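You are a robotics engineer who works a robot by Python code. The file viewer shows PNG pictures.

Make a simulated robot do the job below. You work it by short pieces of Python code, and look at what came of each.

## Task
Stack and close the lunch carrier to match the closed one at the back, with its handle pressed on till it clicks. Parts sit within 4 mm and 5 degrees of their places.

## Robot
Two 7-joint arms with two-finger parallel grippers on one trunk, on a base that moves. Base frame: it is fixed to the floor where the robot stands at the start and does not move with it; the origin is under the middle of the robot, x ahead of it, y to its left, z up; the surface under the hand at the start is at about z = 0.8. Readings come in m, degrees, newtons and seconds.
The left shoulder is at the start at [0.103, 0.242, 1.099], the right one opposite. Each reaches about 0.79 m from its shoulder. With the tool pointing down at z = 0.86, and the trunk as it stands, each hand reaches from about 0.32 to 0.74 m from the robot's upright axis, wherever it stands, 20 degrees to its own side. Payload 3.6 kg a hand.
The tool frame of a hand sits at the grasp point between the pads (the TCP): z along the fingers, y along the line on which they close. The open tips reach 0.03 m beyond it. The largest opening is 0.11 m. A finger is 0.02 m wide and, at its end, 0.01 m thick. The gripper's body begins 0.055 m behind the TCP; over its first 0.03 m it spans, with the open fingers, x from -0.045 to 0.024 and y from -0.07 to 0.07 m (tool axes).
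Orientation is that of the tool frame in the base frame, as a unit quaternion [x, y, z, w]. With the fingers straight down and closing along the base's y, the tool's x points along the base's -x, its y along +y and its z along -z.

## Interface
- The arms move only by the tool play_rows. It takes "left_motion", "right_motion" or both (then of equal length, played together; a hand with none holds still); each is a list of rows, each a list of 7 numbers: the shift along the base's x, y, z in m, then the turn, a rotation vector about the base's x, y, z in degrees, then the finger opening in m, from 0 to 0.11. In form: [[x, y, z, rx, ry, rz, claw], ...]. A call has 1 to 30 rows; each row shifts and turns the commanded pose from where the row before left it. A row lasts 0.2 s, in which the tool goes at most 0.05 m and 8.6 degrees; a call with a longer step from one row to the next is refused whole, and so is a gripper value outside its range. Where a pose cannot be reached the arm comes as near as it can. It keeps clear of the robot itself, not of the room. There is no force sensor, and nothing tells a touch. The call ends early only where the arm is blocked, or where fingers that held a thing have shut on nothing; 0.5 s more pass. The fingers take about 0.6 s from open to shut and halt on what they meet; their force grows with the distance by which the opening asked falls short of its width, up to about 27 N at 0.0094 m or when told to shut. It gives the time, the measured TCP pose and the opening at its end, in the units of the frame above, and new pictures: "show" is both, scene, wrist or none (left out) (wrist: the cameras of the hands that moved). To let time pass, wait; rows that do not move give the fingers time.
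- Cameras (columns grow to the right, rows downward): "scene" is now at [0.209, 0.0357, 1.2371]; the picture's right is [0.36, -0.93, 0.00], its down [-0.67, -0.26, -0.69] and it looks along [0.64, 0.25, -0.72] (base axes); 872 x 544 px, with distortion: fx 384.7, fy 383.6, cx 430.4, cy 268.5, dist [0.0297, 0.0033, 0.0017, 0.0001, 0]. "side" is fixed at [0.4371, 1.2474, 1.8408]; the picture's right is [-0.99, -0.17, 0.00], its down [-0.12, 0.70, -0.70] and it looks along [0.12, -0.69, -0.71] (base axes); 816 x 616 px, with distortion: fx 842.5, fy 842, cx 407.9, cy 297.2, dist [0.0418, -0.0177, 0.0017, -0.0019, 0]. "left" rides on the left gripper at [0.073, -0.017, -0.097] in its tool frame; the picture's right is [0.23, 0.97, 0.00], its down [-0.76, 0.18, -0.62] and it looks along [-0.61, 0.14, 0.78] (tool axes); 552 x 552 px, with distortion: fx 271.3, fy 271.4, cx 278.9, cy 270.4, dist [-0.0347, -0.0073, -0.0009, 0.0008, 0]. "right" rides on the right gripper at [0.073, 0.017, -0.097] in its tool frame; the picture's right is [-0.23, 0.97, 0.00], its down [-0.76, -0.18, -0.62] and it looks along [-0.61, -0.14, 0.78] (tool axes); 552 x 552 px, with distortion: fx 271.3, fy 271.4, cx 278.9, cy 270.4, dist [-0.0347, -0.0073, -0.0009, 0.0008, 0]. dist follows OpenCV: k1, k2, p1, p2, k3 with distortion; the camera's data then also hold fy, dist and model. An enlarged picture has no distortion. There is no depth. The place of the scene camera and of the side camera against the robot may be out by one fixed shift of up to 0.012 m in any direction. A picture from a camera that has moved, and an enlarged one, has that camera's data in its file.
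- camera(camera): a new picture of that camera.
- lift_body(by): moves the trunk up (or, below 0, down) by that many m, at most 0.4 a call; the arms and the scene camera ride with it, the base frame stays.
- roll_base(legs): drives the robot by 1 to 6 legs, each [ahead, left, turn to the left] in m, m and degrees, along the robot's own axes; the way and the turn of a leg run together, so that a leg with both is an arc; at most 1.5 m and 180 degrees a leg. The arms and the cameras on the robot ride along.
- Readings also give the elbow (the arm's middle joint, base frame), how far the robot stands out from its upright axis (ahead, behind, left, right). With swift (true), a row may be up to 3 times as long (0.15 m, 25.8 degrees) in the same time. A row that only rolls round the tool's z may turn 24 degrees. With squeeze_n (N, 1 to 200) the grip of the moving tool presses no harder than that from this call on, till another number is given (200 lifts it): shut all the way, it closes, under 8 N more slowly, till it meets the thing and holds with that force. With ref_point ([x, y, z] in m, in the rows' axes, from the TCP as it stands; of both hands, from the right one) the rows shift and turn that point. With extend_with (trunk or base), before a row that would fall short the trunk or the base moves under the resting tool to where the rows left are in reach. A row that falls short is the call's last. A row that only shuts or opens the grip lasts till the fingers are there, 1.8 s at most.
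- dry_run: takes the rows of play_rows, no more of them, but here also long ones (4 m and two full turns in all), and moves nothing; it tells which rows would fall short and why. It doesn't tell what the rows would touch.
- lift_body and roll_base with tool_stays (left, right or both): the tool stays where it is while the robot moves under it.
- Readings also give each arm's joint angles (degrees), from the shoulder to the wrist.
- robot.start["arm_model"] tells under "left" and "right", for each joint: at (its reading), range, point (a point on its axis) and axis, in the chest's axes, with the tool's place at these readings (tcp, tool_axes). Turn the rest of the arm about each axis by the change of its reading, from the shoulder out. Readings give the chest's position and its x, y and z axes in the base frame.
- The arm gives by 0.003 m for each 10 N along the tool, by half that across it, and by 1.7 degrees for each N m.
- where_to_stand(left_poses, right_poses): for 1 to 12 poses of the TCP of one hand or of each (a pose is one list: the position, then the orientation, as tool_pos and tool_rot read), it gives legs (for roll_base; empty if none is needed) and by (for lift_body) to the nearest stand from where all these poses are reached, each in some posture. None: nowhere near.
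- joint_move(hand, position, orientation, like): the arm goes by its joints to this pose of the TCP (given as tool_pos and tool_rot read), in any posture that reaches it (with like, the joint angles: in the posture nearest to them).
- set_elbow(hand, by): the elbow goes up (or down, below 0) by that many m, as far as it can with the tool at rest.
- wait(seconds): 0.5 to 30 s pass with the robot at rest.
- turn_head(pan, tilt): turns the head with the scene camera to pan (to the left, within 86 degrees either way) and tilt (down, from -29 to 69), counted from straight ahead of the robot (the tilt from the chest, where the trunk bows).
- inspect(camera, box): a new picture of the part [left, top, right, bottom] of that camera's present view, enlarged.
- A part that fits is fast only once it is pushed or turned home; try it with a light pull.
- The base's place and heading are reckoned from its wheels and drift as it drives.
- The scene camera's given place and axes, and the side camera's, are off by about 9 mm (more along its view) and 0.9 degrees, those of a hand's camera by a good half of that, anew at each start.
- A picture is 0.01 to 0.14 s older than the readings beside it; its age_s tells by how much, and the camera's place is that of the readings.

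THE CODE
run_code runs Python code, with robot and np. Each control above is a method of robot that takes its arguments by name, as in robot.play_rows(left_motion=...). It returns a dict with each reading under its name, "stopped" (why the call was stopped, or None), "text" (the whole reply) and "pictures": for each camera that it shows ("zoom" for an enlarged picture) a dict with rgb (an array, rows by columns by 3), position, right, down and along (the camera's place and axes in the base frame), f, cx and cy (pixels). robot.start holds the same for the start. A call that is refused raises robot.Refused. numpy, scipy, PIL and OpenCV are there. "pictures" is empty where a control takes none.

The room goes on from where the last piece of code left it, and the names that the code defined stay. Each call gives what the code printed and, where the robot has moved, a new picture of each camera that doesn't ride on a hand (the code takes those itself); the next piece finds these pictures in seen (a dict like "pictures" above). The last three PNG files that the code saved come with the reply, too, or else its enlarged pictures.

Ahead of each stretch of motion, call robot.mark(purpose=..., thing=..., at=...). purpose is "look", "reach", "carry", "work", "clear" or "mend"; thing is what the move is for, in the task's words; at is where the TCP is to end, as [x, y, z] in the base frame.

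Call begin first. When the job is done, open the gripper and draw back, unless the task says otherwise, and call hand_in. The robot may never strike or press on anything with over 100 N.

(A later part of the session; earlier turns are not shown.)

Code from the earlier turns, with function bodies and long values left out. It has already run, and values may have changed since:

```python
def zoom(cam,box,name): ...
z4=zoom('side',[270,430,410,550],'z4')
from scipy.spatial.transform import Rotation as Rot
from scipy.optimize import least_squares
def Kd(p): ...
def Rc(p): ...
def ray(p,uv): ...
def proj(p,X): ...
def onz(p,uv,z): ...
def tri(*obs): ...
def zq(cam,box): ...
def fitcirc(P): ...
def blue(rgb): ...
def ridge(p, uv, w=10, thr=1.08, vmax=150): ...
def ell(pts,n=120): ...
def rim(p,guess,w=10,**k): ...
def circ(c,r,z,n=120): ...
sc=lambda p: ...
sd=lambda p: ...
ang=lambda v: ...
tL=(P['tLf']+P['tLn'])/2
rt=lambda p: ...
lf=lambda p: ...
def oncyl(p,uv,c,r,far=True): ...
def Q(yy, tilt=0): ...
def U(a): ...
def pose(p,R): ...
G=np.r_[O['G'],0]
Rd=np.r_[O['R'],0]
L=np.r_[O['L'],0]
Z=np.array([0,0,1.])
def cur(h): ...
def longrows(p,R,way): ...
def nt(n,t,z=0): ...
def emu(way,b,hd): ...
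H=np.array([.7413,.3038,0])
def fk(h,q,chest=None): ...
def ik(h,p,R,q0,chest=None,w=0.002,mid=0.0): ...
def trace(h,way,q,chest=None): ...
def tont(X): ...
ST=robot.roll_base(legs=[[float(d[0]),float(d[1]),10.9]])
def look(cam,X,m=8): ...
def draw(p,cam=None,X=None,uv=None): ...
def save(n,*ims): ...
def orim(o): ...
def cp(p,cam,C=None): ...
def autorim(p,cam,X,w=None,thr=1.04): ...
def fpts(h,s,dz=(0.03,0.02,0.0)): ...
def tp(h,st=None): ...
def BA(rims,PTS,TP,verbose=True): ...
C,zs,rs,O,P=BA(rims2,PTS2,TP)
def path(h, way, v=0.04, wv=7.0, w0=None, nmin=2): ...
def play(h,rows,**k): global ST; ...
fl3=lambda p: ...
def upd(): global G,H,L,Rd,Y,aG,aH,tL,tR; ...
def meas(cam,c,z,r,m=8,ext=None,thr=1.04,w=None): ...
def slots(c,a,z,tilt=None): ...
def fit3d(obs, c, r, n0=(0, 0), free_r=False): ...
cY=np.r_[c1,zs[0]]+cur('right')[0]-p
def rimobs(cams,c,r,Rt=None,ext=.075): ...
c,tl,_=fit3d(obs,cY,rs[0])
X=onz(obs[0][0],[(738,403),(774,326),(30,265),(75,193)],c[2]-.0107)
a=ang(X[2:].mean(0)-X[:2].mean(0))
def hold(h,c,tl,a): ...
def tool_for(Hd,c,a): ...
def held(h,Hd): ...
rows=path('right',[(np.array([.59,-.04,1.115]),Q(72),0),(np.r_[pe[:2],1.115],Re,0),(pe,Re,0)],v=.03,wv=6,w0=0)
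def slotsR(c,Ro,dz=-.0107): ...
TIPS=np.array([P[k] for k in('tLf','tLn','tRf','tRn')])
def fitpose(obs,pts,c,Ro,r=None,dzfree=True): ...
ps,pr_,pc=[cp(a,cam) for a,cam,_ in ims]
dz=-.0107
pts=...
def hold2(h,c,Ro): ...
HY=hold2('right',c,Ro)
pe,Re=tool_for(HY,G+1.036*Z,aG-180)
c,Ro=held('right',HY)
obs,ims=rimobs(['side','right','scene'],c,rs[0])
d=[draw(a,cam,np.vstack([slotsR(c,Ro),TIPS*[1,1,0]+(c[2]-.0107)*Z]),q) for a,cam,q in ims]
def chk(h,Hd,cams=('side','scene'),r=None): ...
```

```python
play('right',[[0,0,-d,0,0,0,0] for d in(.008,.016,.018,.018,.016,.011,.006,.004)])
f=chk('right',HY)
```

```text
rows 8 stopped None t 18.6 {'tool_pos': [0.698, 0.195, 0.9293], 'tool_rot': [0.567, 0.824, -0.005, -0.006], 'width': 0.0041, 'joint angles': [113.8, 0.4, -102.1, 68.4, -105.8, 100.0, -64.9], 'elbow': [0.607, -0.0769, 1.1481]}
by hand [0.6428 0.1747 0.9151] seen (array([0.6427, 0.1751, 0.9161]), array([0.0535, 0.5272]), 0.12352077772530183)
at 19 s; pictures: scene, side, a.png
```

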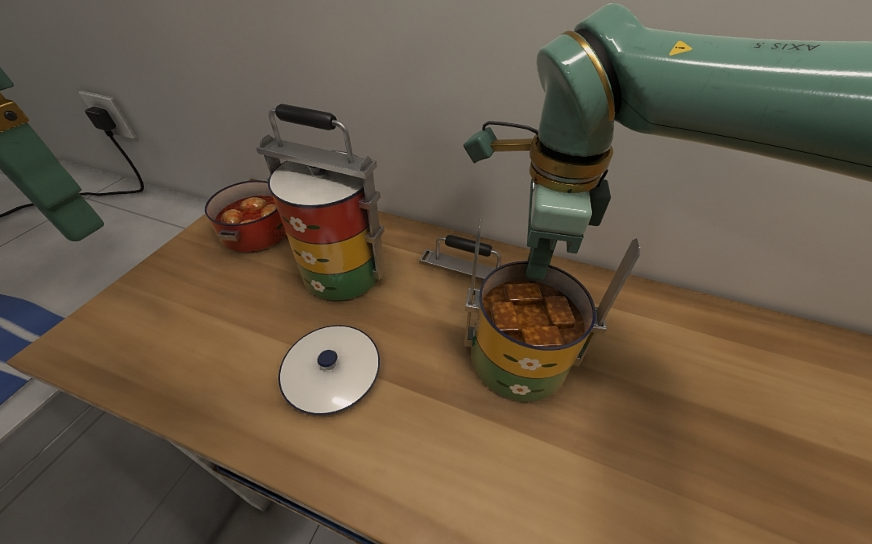

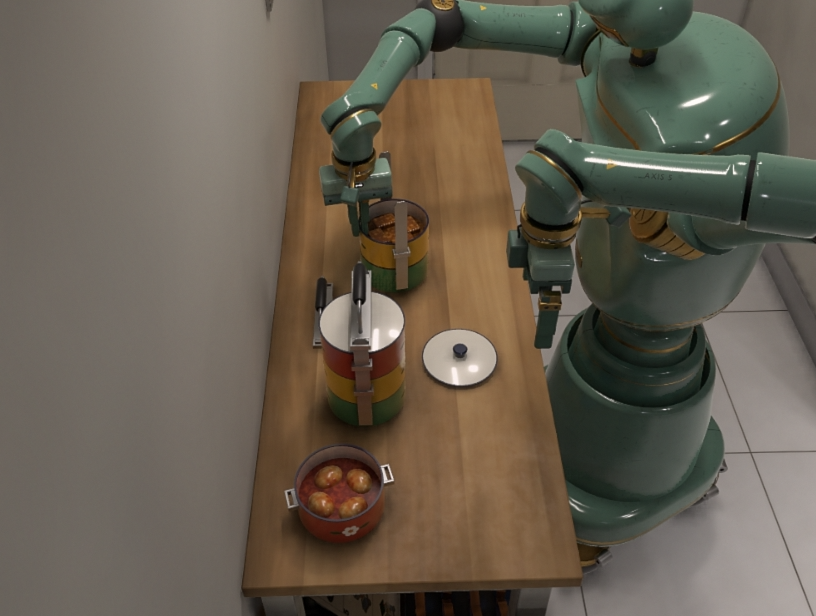

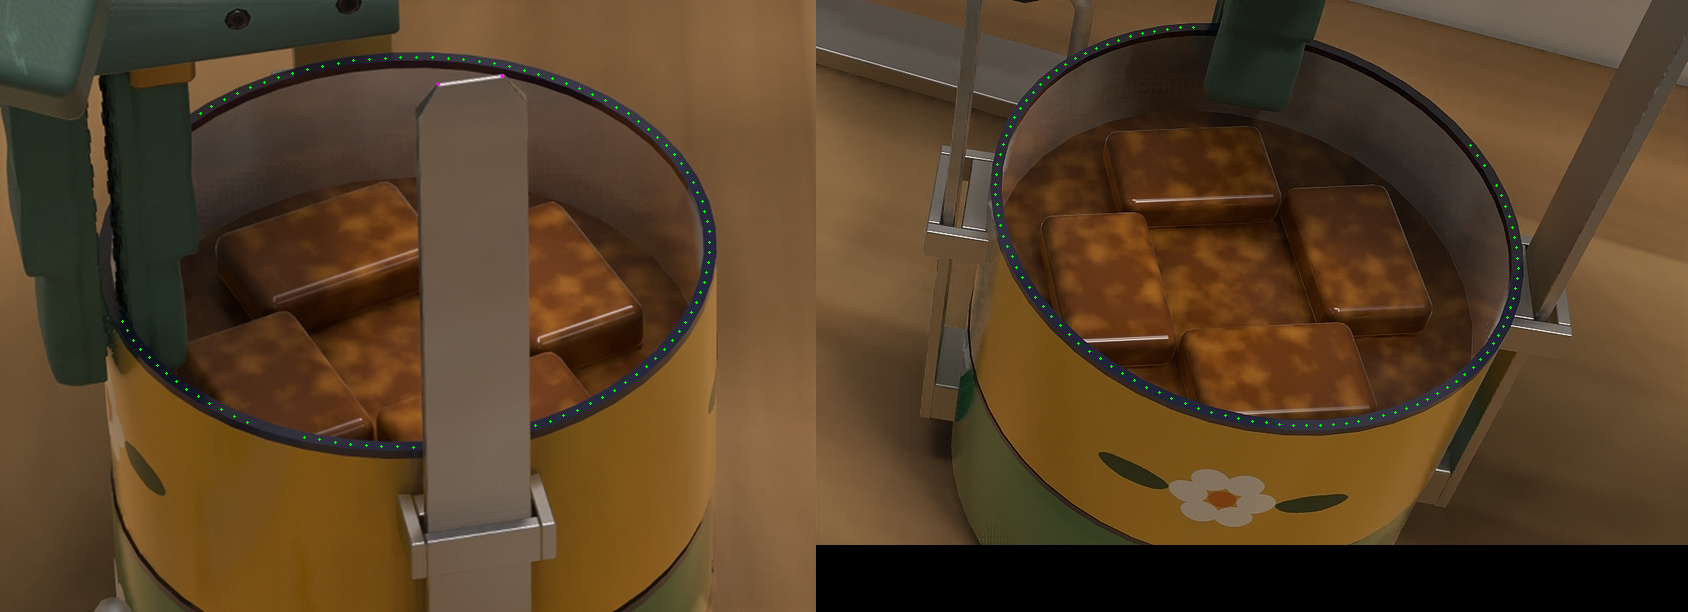

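```python
play('right',[[0,0,-.0012,0,0,0,0]])
pk=np.array([.63,-.10,1.09])
robot.mark(purpose='clear',thing='yellow pot of the lunch carrier',at=fl3(pk))
p,R=cur('right')
rows=[[0,0,0,0,0,0,.02]]+path('right',[(p+.1*Z,R,.02),(p+.18*Z,R,.02),(pk,Q(50),.02)],w0=.02)
print(robot.dry_run(right_motion=rows)['text']);play('right',rows)
obs,ims=rimobs(('side','scene'),G+.915*Z,rs[0]);print(fit3d(obs,G+.915*Z,rs[0]));save('a',*[draw(a,cam,TIPS,q) for a,cam,q in ims])
m1,q1,c1=meas('side',Rd,zs[0],rs[0],ext=.075)
X=onz(sd(z4),[(657,177),(684,259),(125,311),(144,399)],.8495);aR=ang(X[2:].mean(0)-X[:2].mean(0));print(aR,X.mean(0))
save('b',draw(m1,'side',slots(c1,aR,.8495),q1))
gR=np.r_[c1,0]+.0585*U(aR+90)+.874*Z;RR=Q(aR+90)
pj=nt(.58,.54,1.07)
for q0 in ([135,60,-110,100,150,-125,55],[150,50,-130,100,150,-110,45],[160,40,-140,100,150,-100,45]):
    q,e=ik('left',pj,RR,np.array(q0,float));print(q.round(0),e,fk('left',q)[2][3])
```

```text
rows 1 stopped None t 19.0 {'tool_pos': [0.698, 0.195, 0.9293], 'tool_rot': [0.567, 0.824, -0.005, -0.006], 'width': 0.0041, 'joint angles': [113.8, 0.3, -102.1, 68.3, -105.8, 100.0, -65.0], 'elbow': [0.6082, -0.0789, 1.1477]}
every row is in reach
rows 15 stopped None t 23.3 {'tool_pos': [0.6292, -0.0987, 1.0884], 'tool_rot': [0.343, 0.939, -0.001, 0.001], 'width': 0.0199, 'joint angles': [144.3, 53.3, -104.6, 115.4, -101.3, 119.6, -108.9], 'elbow': [0.5158, -0.3617, 1.2298]}
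(array([0.6423, 0.1752, 0.9153]), array([-0.0844,  0.0257]), 0.15213065677716253)
side 112 [0.6279 0.6545] 0.0585
26.4832751629361 [0.6275 0.6549 0.8495]
[ 154.   84. -114.   97.  163. -153.   94.] 0.0019917561129195343 [0.2058 0.623  1.1351]
[ 170.   83. -133.   97.  160. -148.   89.] 0.0022304373148586388 [0.2016 0.6215 1.1446]
[ 170.   83. -133.   97.  160. -148.   89.] 0.0026129779464046064 [0.2016 0.6215 1.1446]
at 23 s; pictures: scene, side, a.png, b.png
```

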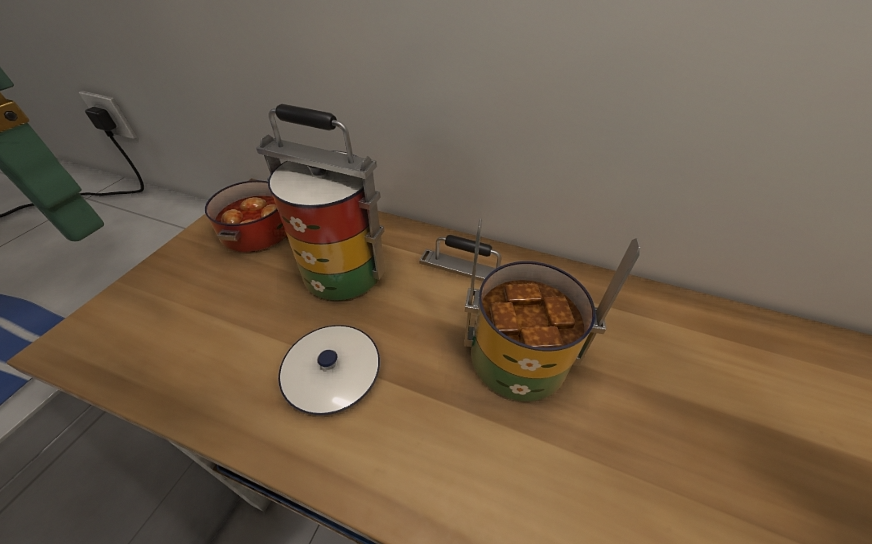

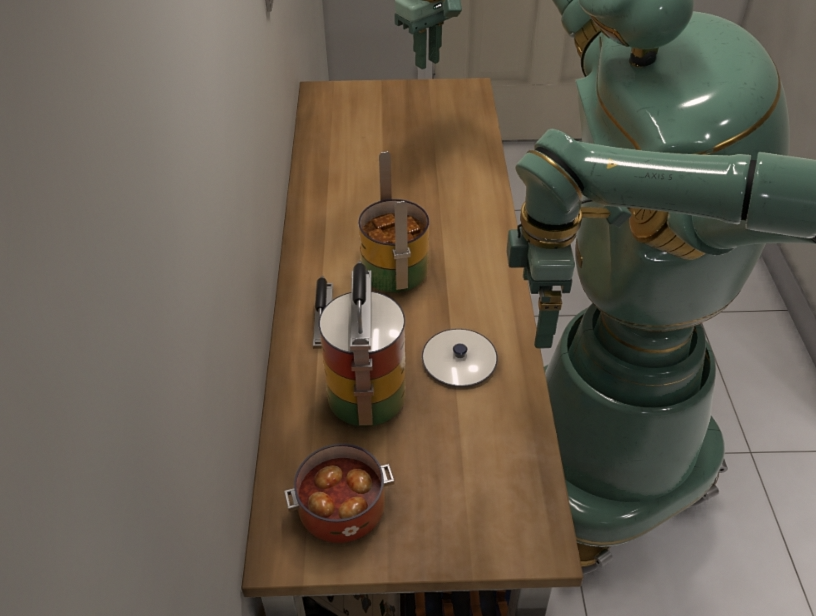

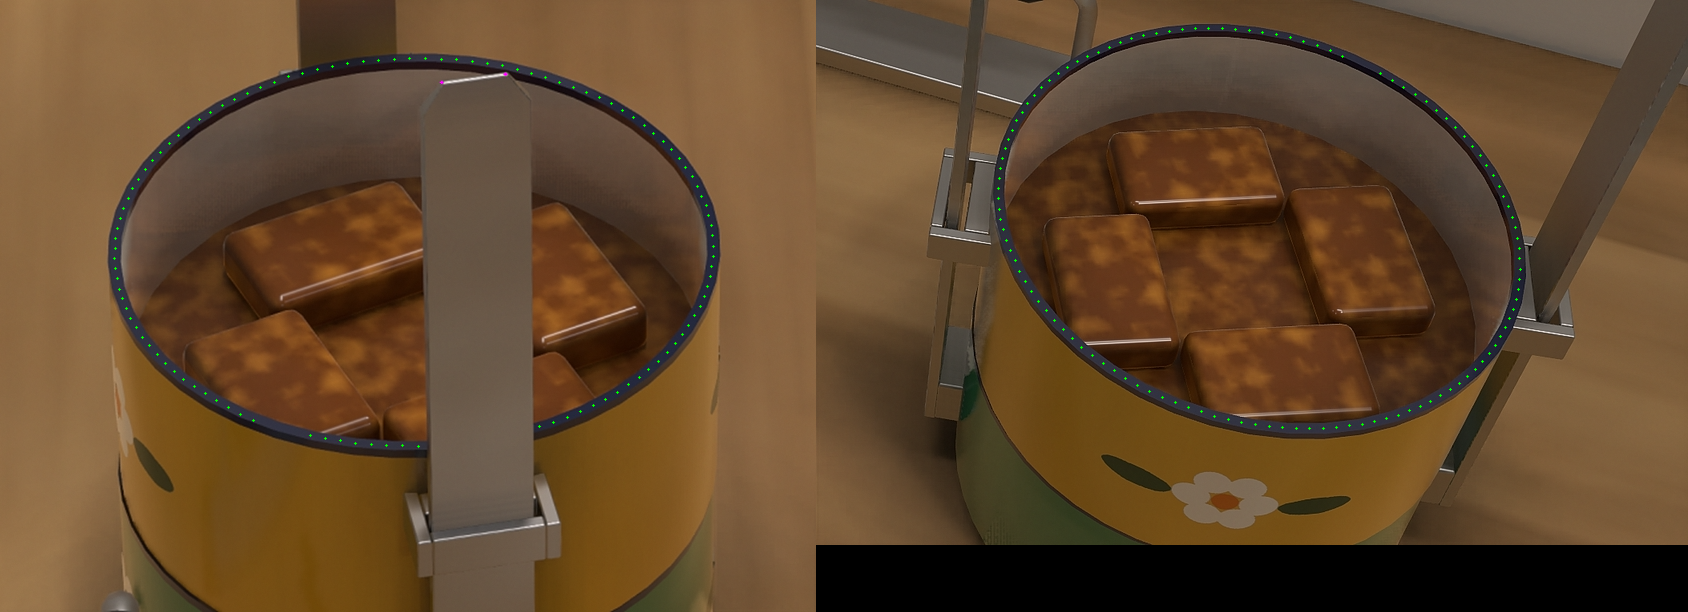

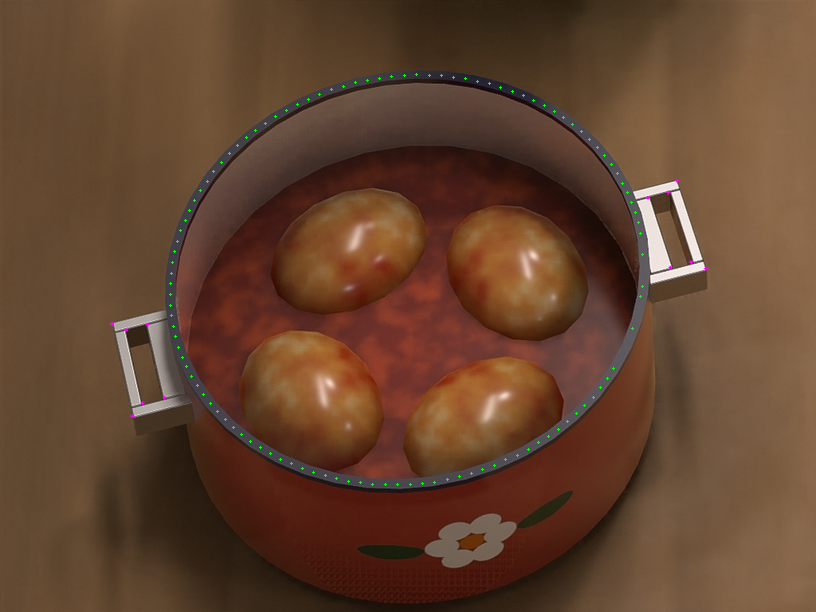

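```python
qs=np.array(ST['left_joint angles'])
for pj in (gR+.13*Z-.03*U(11),nt(.66,.56,1.02)):
  for q0 in ([125,59,-106,60,138,-119,48],[140,50,-130,60,138,-105,40]):
    q,e=ik('left',pj,RR,np.array(q0,float));print(q.round(0),round(e,3),tont(fk('left',q)[2][3]))
    for s in (.2,.4,.6,.8,1):
        a,B,pts=fk('left',qs+(q-qs)*s);print('   ',tont(a)[0],B[:,2],tont(pts[3])[0])
def potpose(n,t,z,yy): return (nt(n,t,z)+.059*U(yy),Q(yy),0)
carry=[(gR,RR,0),(gR+.05*Z,RR,0),potpose(.66,.52,.98,100),potpose(.57,.42,1.02,75),potpose(.54,.30,1.06,50),potpose(.56,.17,1.10,30),(G+.059*U(21.6)+1.11*Z,Q(21.6),0),(G+.059*U(21.6)+.985*Z,Q(21.6),0)]
q,e=ik('left',gR+.13*Z,RR,np.array([135,55,-120,60,138,-110,45.]));trace('left',carry,q)
```

```text
[ 128.   67. -108.   67.  138. -121.   55.] 0.0 [[0.4119 0.5415 1.1506]]
    [0.507  0.481  1.0812] [ 0.1888 -0.15   -0.9705] [0.1922 0.5406 1.2216]
    [0.5422 0.5314 1.0352] [ 0.2577 -0.2661 -0.9288] [0.2218 0.569  1.1498]
    [0.594  0.549  0.9869] [ 0.2171 -0.3133 -0.9245] [0.283  0.5775 1.1084]
    [0.6504 0.5556 0.9684] [ 0.1113 -0.2353 -0.9655] [0.3542 0.5674 1.1092]
    [0.6956 0.579  1.004 ] [ 0. -0. -1.] [0.4119 0.5415 1.1506]
[ 142.   64. -131.   67.  143. -111.   48.] 0.0 [[0.4098 0.5352 1.1808]]
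    [0.5058 0.4782 1.0701] [ 0.2052 -0.2164 -0.9545] [0.189  0.5433 1.213 ]
    [0.5466 0.5154 1.0122] [ 0.2705 -0.3756 -0.8864] [0.2246 0.5714 1.1369]
    [0.6041 0.5188 0.9602] [ 0.2084 -0.4289 -0.8789] [0.2939 0.5772 1.102 ]
    [0.6599 0.5277 0.9479] [ 0.0924 -0.3102 -0.9461] [0.3657 0.5636 1.1193]
    [0.6956 0.579  1.004 ] [ 0. -0. -1.] [0.4098 0.5352 1.1808]
[ 134.   74. -109.   80.  141. -127.   66.] 0.001 [[0.3773 0.5565 1.1478]]
    [0.4952 0.4739 1.0811] [ 0.1635 -0.1341 -0.9774] [0.1851 0.5373 1.2242]
    [0.5218 0.5173 1.0415] [ 0.2253 -0.2453 -0.9429] [0.2072 0.5655 1.1534]
    [0.5668 0.5325 1.0022] [ 0.1918 -0.2912 -0.9372] [0.261  0.5772 1.1114]
    [0.6183 0.5385 0.9892] [ 0.1    -0.218  -0.9708] [0.3254 0.5735 1.1098]
    [0.66 0.56 1.02] [ 0. -0. -1.] [0.3773 0.5565 1.1478]
[ 154.   70. -137.   80.  143. -116.   58.] 0.001 [[0.3721 0.5506 1.1817]]
    [0.4944 0.4727 1.0699] [ 0.192  -0.2011 -0.9605] [0.1801 0.5406 1.2127]
    [0.5286 0.5021 1.0181] [ 0.2544 -0.3589 -0.898 ] [0.2098 0.5687 1.1355]
    [0.5819 0.501  0.9762] [ 0.1961 -0.4111 -0.8902] [0.2742 0.5778 1.101 ]
    [0.6329 0.5084 0.9705] [ 0.0891 -0.2925 -0.9521] [0.3391 0.5704 1.1201]
    [0.66 0.56 1.02] [ 0. -0. -1.] [0.3721 0.5506 1.1817]
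[0.6018 0.7068 0.874 ] [ 115.   61. -118.   59.  132.  -93.   38.] 0.0 elbow [0.338  0.6013 1.1195]
[0.6018 0.7068 0.924 ] [ 118.   62. -113.   60.  133. -103.   43.] 0.0 elbow [0.3324 0.6025 1.1316]
[0.5384 0.6945 0.98  ] [ 127.   76. -106.   78.  135. -120.   42.] 0.0 elbow [0.261  0.6208 1.1326]
[0.4947 0.578  1.02  ] [ 133.   83. -101.  108.  149. -134.   50.] 0.0 elbow [0.2212 0.6241 1.1269]
[0.5108 0.4427 1.06  ] [ 135.   68.  -97.  120.  159. -131.   50.] 0.0 elbow [0.2876 0.6093 1.171 ]
[0.5684 0.3032 1.1   ] [ 134.   41.  -91.  109.  161. -124.   42.] 0.0 elbow [0.4019 0.5317 1.2279]
[0.6976 0.1974 1.11  ] [ 128.   10.  -90.   68.  157. -129.   27.] 0.0 elbow [0.4945 0.3903 1.2271]
[0.6976 0.1974 0.985 ] [ 112.   14.  -89.   80.  137. -116.   26.] 0.0 elbow [0.5109 0.4168 1.147 ]
at 23 s; pictures: none, as the robot has not moved
```

```python
pj=gR+.105*Z-.025*U(11);q,e=ik('left',pj,RR,np.array([126,65,-112,65,137,-114,50.]));print(q.round(0),e)
for s in (.3,.5,.7,.85):print(tont(fk('left',qs+(q-qs)*s)[0]))
robot.mark(purpose='reach',thing='red pot of the lunch carrier',at=fl3(gR))
ST=robot.joint_move(hand='left',position=fl3(pj),orientation=fl3(RR.as_quat()),like=fl3(q));print(ST['text'])
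m1,q1,c1=meas('side',Rd,zs[0],rs[0],ext=.075)
m2,q2,c2=meas('left',c1,zs[0],rs[0],ext=.075)
save('a',draw(m1,'side',slots(c1,aR,.8495),q1),draw(m2,'left',slots(c1,aR,.8495),q2))
```

```text
[ 127.   67. -112.   67.  136. -114.   51.] 4.148417652803061e-05
[[0.5251 0.5097 1.0539]]
[[0.5706 0.5402 0.9965]]
[[0.6269 0.5469 0.9538]]
[[0.6676 0.5552 0.949 ]]
time_s: 26.4
left_tool_pos: [0.5793, 0.7016, 0.9794]
left_tool_rot: [-0.23, 0.973, -0.001, 0.0]
left_width: 0.1099
left_joint angles: [123.8, 67.1, -107.3, 66.3, 135.4, -116.2, 52.7]
left_elbow: [0.3049, 0.6102, 1.1412]
right_tool_pos: [0.6293, -0.0986, 1.0883]
right_tool_rot: [0.343, 0.939, -0.001, 0.001]
right_width: 0.0199
right_joint angles: [144.0, 53.3, -104.6, 115.4, -101.4, 119.3, -108.7]
right_elbow: [0.5158, -0.3617, 1.2298]
trunk travel left (down, up): [-0.216, 0.547]
robot x, y, heading: [0.1608, 0.0576, 11.0]
stands out: [0.588, 0.305, 0.626, 0.544]
chest position: [0.2455, 0.0728, 1.1046]
chest axes: [[0.955, 0.185, -0.2318], [-0.1902, 0.9817, -0.0001], [0.2275, 0.0442, 0.9728]]
head pan, tilt: [21.4, 46.3]
side 70 [0.6279 0.6544] 0.0585
left 109 [0.6291 0.6541] 0.0585
at 26 s; pictures: scene, side, a.png
```

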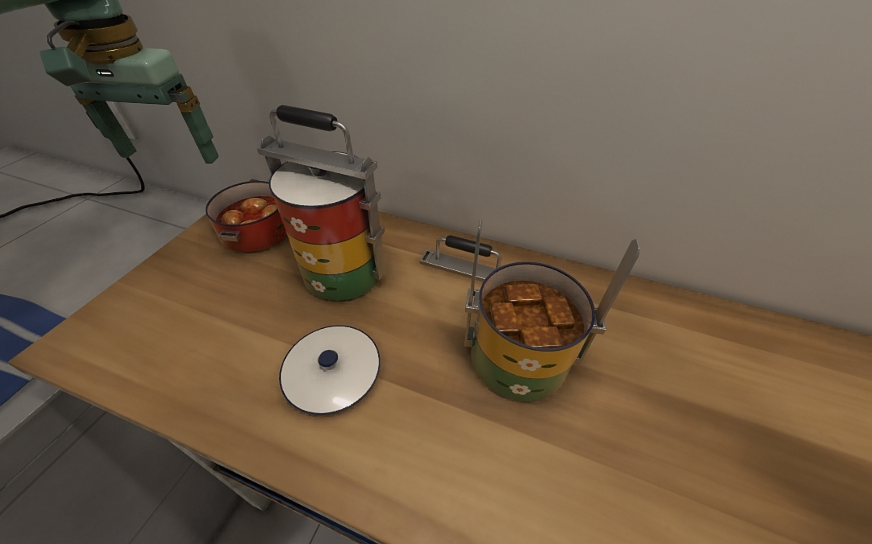

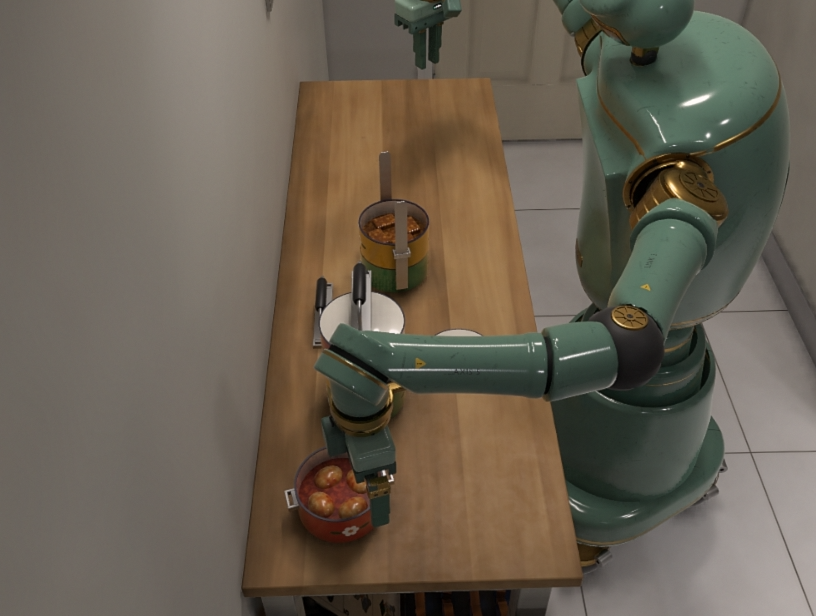

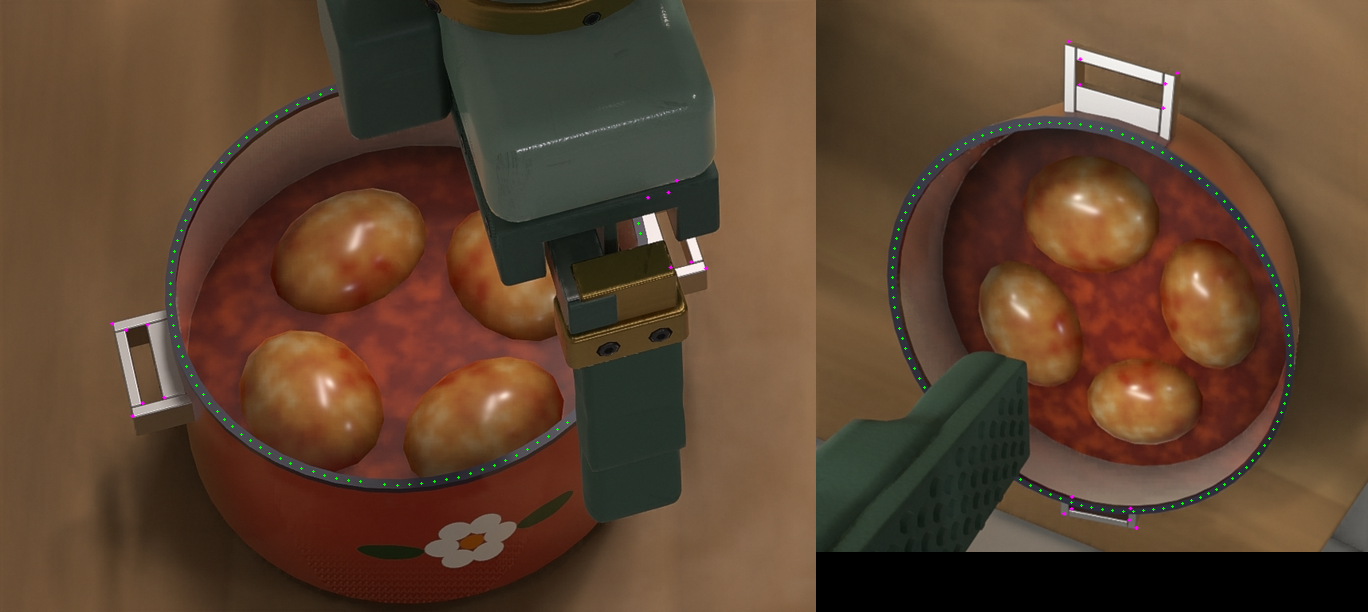

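```python
for a_,b_ in (((475,402),(394,302)),((506,262),(276,213)),((347,241),(214,325))):
    X,e=tri((sd(z4),a_),(lf(m2),b_));print('egg',X,e,np.linalg.norm(X[:2]-c1),ang(X[:2]-c1))
cR=np.r_[(c1+c2)/2,0];gR=cR+.0588*U(aR+90)+.876*Z
carry=[(gR+.03*Z,RR,.015),(gR,RR,0),(gR+.05*Z,RR,0),potpose(.66,.52,.97,100),potpose(.57,.42,1.0,75),potpose(.54,.30,1.05,50),potpose(.56,.17,1.10,30),(G+.059*U(21.6)+1.115*Z,Q(21.6),0),(G+.059*U(21.6)+.985*Z,Q(21.6),0),(G+.059*U(21.6)+1.07*Z,Q(21.6),0),(L+1.0*Z,Q(30),0),(L+.845*Z,Q(30),0),(L+1.0*Z,Q(30),0),(G+1.08*Z,Q(21),0),(H+1.08*Z,Q(11),0),(H+.86*Z,Q(11),0),(H+1.09*Z,Q(11),0),(G+1.09*Z,Q(21),0)]
print(robot.dry_run(left_motion=longrows(*cur('left'),carry))['text'])
```

```text
egg [0.6055 0.6745 0.8298] [0.0001, 0.0001] 0.030065422227806983 138.16308889262487
egg [0.6066 0.6313 0.83  ] [0.0002, 0.0002] 0.031455244780967555 -132.6218709101911
egg [0.6508 0.6322 0.8304] [0.0006, 0.0006] 0.03192628410431723 -44.17020331344594
every row is in reach
at 26 s; pictures: scene, side
```

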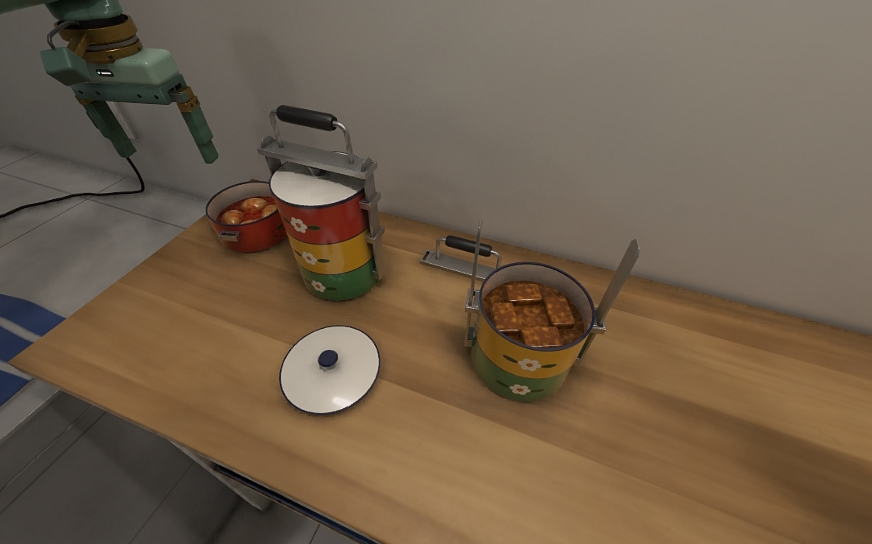

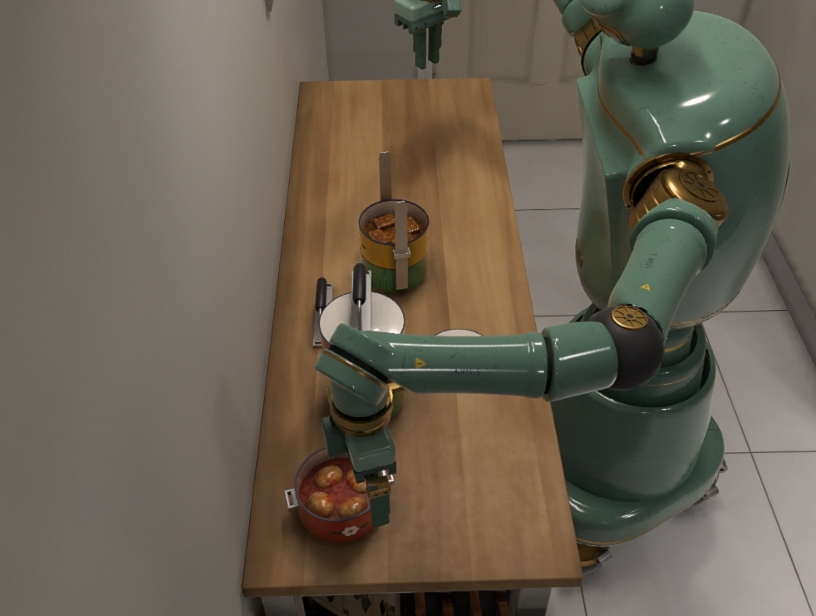

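```python
gR=cR+.0585*U(aR+90)+.8755*Z
play('left',path('left',[(gR+.07*Z,RR,.017),(gR+.026*Z,RR,.017)],v=.025,w0=.017))
m2=robot.camera(camera='left')['pictures']['left'];q2=autorim(m2,'left',circ(cR,rs[0],zs[0]));c2,r2=fitcirc(onz(lf(m2),q2,zs[0]));print(c2,r2,cR)
if np.linalg.norm(c2-cR[:2])<.0025 and ST['left_width']<.021 and np.linalg.norm(cur('left')[0]-gR-.026*Z)<.003:
    play('left',[[0,0,-.008,0,0,0,.017],[0,0,-.012,0,0,0,.017],[0,0,-.006,0,0,0,.017],[0,0,0,0,0,0,.017],[0,0,0,0,0,0,0]]);print(gR)
c=cR+zs[0]*Z;obs,ims=rimobs(['side','left'],c,rs[0]);print(fit3d(obs,c,rs[0]),[fit3d([o],c,rs[0]) for o in obs])
save('a',*[draw(a,cam,slots(cR,aR,.8495),q) for a,cam,q in ims])
```

```text
rows 6 stopped None t 28.8 {'tool_pos': [0.5999, 0.7073, 0.9007], 'tool_rot': [-0.226, 0.974, 0.0, 0.002], 'width': 0.0175, 'joint angles': [111.3, 63.5, -105.4, 60.5, 128.8, -101.7, 42.9], 'elbow': [0.3263, 0.6058, 1.1129]}
[0.6284 0.654 ] 0.05834556041231915 [0.6285 0.6543 0.    ]
rows 5 stopped None t 30.2 {'tool_pos': [0.5991, 0.7072, 0.8769], 'tool_rot': [-0.226, 0.974, 0.0, 0.001], 'width': 0.0037, 'joint angles': [107.8, 63.3, -105.0, 60.1, 127.1, -97.6, 40.9], 'elbow': [0.331, 0.6057, 1.1037]}
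[0.6024 0.7066 0.8755]
(array([0.6239, 0.6543, 0.8605]), array([-0.2554, -0.0417]), 0.1780546455207084) [(array([0.6241, 0.6545, 0.8611]), array([-0.2576,  0.139 ]), 0.10613951901473688), (array([0.6237, 0.6543, 0.8608]), array([-0.1763,  0.1286]), 0.07028456688518196)]
at 30 s; pictures: scene, side, a.png
```

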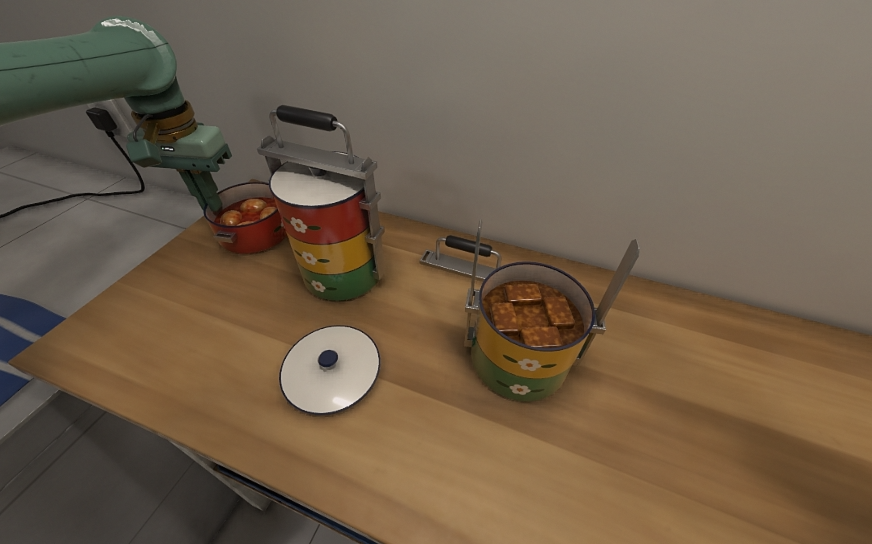

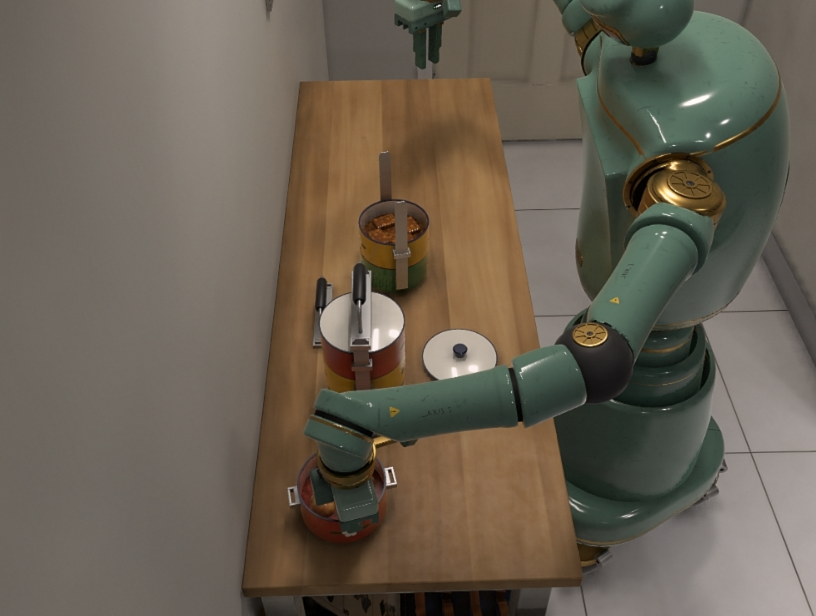

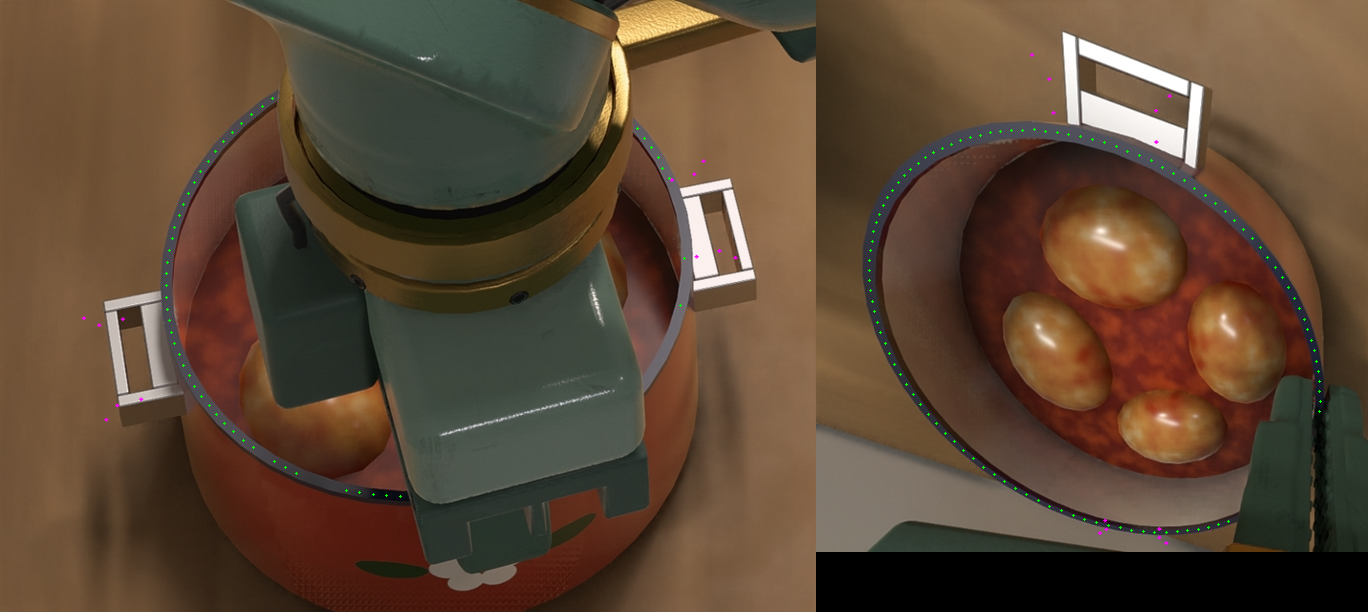

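```python
c,tl,_=fit3d(obs,c,rs[0]);X=onz(obs[0][0],[(730,179),(755,278),(103,303),(121,406)],c[2]-.0107);a=ang(X[2:].mean(0)-X[:2].mean(0));print(a,X.mean(0))
HR=hold('left',c,tl,a)
robot.mark(purpose='carry',thing='red pot of the lunch carrier',at=fl3(tool_for(HR,G+.9704*Z,aG-180)[0]))
p,R=cur('left');play('left',path('left',[(p+.025*Z,R,0),(p+.045*Z-.008*U(11),R,0)],v=.025,w0=0))
c,Ro=held('left',HR);obs,ims=rimobs(['side','left'],c,rs[0]);print(c,fit3d(obs,c,rs[0]),[fit3d([o],c,rs[0]) for o in obs])
save('a',*[draw(a,cam,slotsR(c,Ro),q) for a,cam,q in ims])
def sim(h,rows):
    p,R=cur(h);out=[]
    for r in rows: p=p+r[:3];R=Rot.from_rotvec(r[3:6],degrees=True)*R;out.append((p,R))
    return out
way=[(*tool_for(HR,x,a_),0) for x,a_ in [(nt(.62,.52,.95),5),(nt(.53,.39,.995),-30),(nt(.54,.22,1.085),-60),(G+1.112*Z,aG-180),(G+1.083*Z,aG-180)]]
rows=path('left',way,v=.032,wv=6,w0=0);print(len(rows),robot.dry_run(left_motion=rows)['text'])
for p,R in sim('left',rows):
    x=p+R.apply(HR[0]);print(tont(x)[0],'pot-model %.3f tcp-model %.3f'%(np.linalg.norm(x[:2]-O['M']),np.linalg.norm((p+R.apply([0,.07,0]))[:2]-O['M'])),'tipL %.3f'%np.linalg.norm(x[:2]-tL[:2]))
```

```text
22.93410306214936 [0.6239 0.6545 0.8498]
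rows 4 stopped None t 31.5 {'tool_pos': [0.5929, 0.7062, 0.9198], 'tool_rot': [-0.227, 0.974, 0.005, -0.001], 'width': 0.0037, 'joint angles': [115.9, 65.1, -108.0, 63.5, 130.1, -104.7, 45.7], 'elbow': [0.3203, 0.6061, 1.1239]}
[0.6177 0.6535 0.9028] (array([0.6176, 0.653 , 0.9044]), array([0.4067, 0.7972]), 0.4520476317523267) [(array([0.617 , 0.6533, 0.9042]), array([0.3837, 0.5315]), 0.12731489514768315), (array([0.6183, 0.6524, 0.9038]), array([0.8214, 0.6322]), 0.07379569650233779)]
25 every row is in reach
[0.7212 0.5229 0.907 ] pot-model 0.189 tcp-model 0.314 tipL 0.413
[0.695  0.5197 0.9183] pot-model 0.186 tcp-model 0.314 tipL 0.406
[0.6644 0.5129 0.9315] pot-model 0.185 tcp-model 0.311 tipL 0.397
[0.637  0.503  0.9435] pot-model 0.184 tcp-model 0.304 tipL 0.387
[0.613  0.49   0.9542] pot-model 0.184 tcp-model 0.293 tipL 0.376
[0.5924 0.4738 0.9637] pot-model 0.183 tcp-model 0.277 tipL 0.363
[0.5753 0.4544 0.9718] pot-model 0.180 tcp-model 0.257 tipL 0.347
[0.5614 0.4323 0.9799] pot-model 0.178 tcp-model 0.233 tipL 0.329
[0.5499 0.4088 0.9894] pot-model 0.177 tcp-model 0.206 tipL 0.310
[0.5413 0.3838 1.0003] pot-model 0.176 tcp-model 0.176 tipL 0.290
[0.5359 0.3589 1.012 ] pot-model 0.176 tcp-model 0.147 tipL 0.269
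[0.5333 0.3342 1.0243] pot-model 0.177 tcp-model 0.119 tipL 0.248
[0.5331 0.3098 1.0369] pot-model 0.178 tcp-model 0.093 tipL 0.227
[0.5352 0.2855 1.0494] pot-model 0.181 tcp-model 0.071 tipL 0.206
[0.5398 0.261  1.0608] pot-model 0.185 tcp-model 0.059 tipL 0.183
[0.5471 0.2363 1.071 ] pot-model 0.190 tcp-model 0.063 tipL 0.160
[0.5568 0.2116 1.0798] pot-model 0.196 tcp-model 0.079 tipL 0.135
[0.5689 0.187  1.0872] pot-model 0.204 tcp-model 0.103 tipL 0.109
[0.5832 0.1626 1.0932] pot-model 0.213 tcp-model 0.129 tipL 0.083
[0.5994 0.1386 1.0979] pot-model 0.225 tcp-model 0.157 tipL 0.057
[0.6168 0.1148 1.1012] pot-model 0.238 tcp-model 0.185 tipL 0.035
[0.6343 0.0909 1.1028] pot-model 0.255 tcp-model 0.215 tipL 0.031
[0.6518 0.0671 1.1005] pot-model 0.273 tcp-model 0.245 tipL 0.049
[0.6632 0.0515 1.0903] pot-model 0.286 tcp-model 0.265 tipL 0.066
[0.6644 0.0498 1.083 ] pot-model 0.288 tcp-model 0.267 tipL 0.067
at 31 s; pictures: scene, side, a.png
```

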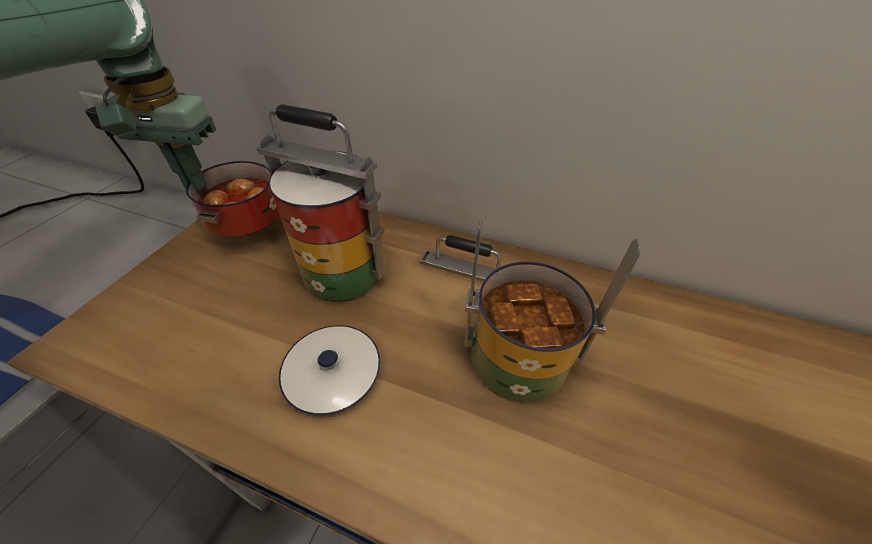

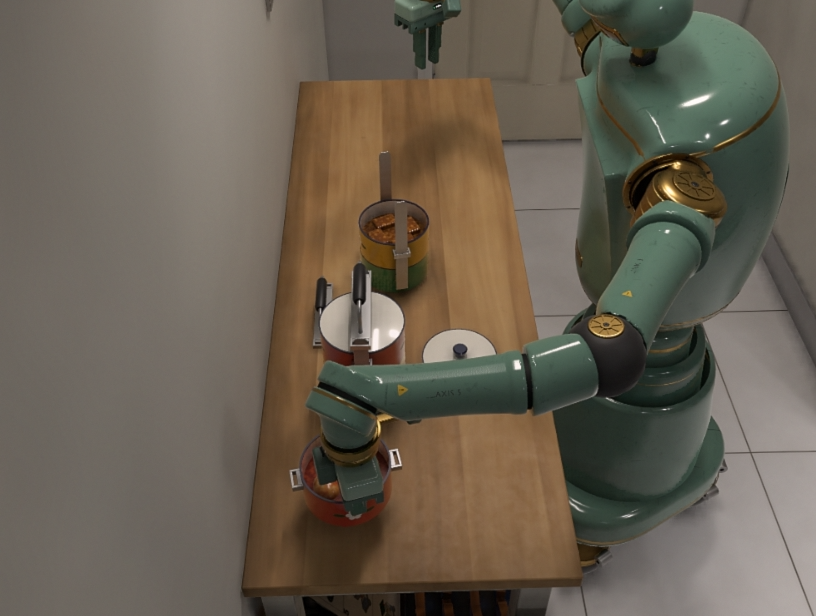

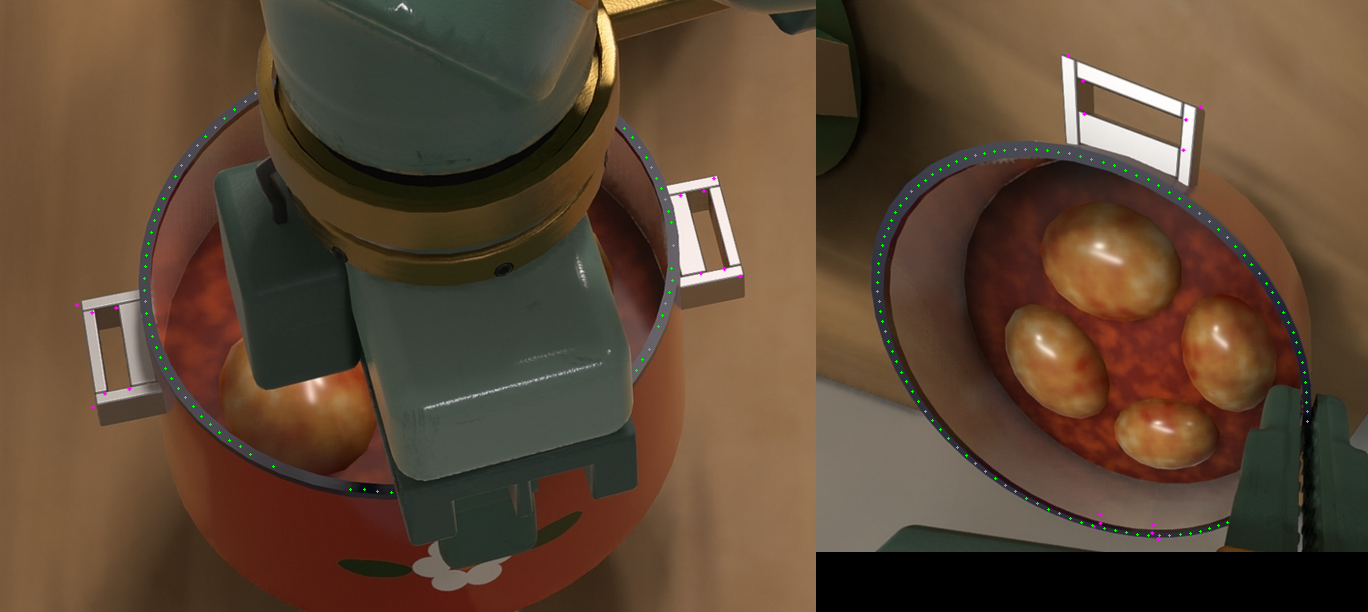

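```python
play('left',rows);print(way[-1][0])
c,Ro=held('left',HR);obs,ims=rimobs(['side','left','scene'],c,rs[0]);print(c,[fit3d([o],c,rs[0]) for o in obs])
d=[draw(a,cam,np.vstack([slotsR(c,Ro),TIPS]),q) for a,cam,q in ims];save('a',*d[:2]);save('b',d[2])
```

```text
rows 25 stopped None t 37.3 {'tool_pos': [0.695, 0.1992, 1.099], 'tool_rot': [0.539, 0.842, -0.001, 0.002], 'width': 0.0037, 'joint angles': [127.4, 11.0, -91.0, 70.2, 155.6, -125.9, 29.4], 'elbow': [0.4937, 0.3962, 1.2267]}
[0.6961 0.1992 1.0996]
[0.6416 0.1756 1.0826] [(array([0.6441, 0.1659, 1.0776]), array([-0.6148, -0.8139]), 0.23165697897808543), (array([0.6427, 0.174 , 1.0838]), array([ 0.3232, -0.4455]), 0.09526501784433229), (array([0.6418, 0.1737, 1.0837]), array([ 0.1074, -0.7917]), 0.17552018335980493)]
at 37 s; pictures: scene, side, a.png, b.png
```

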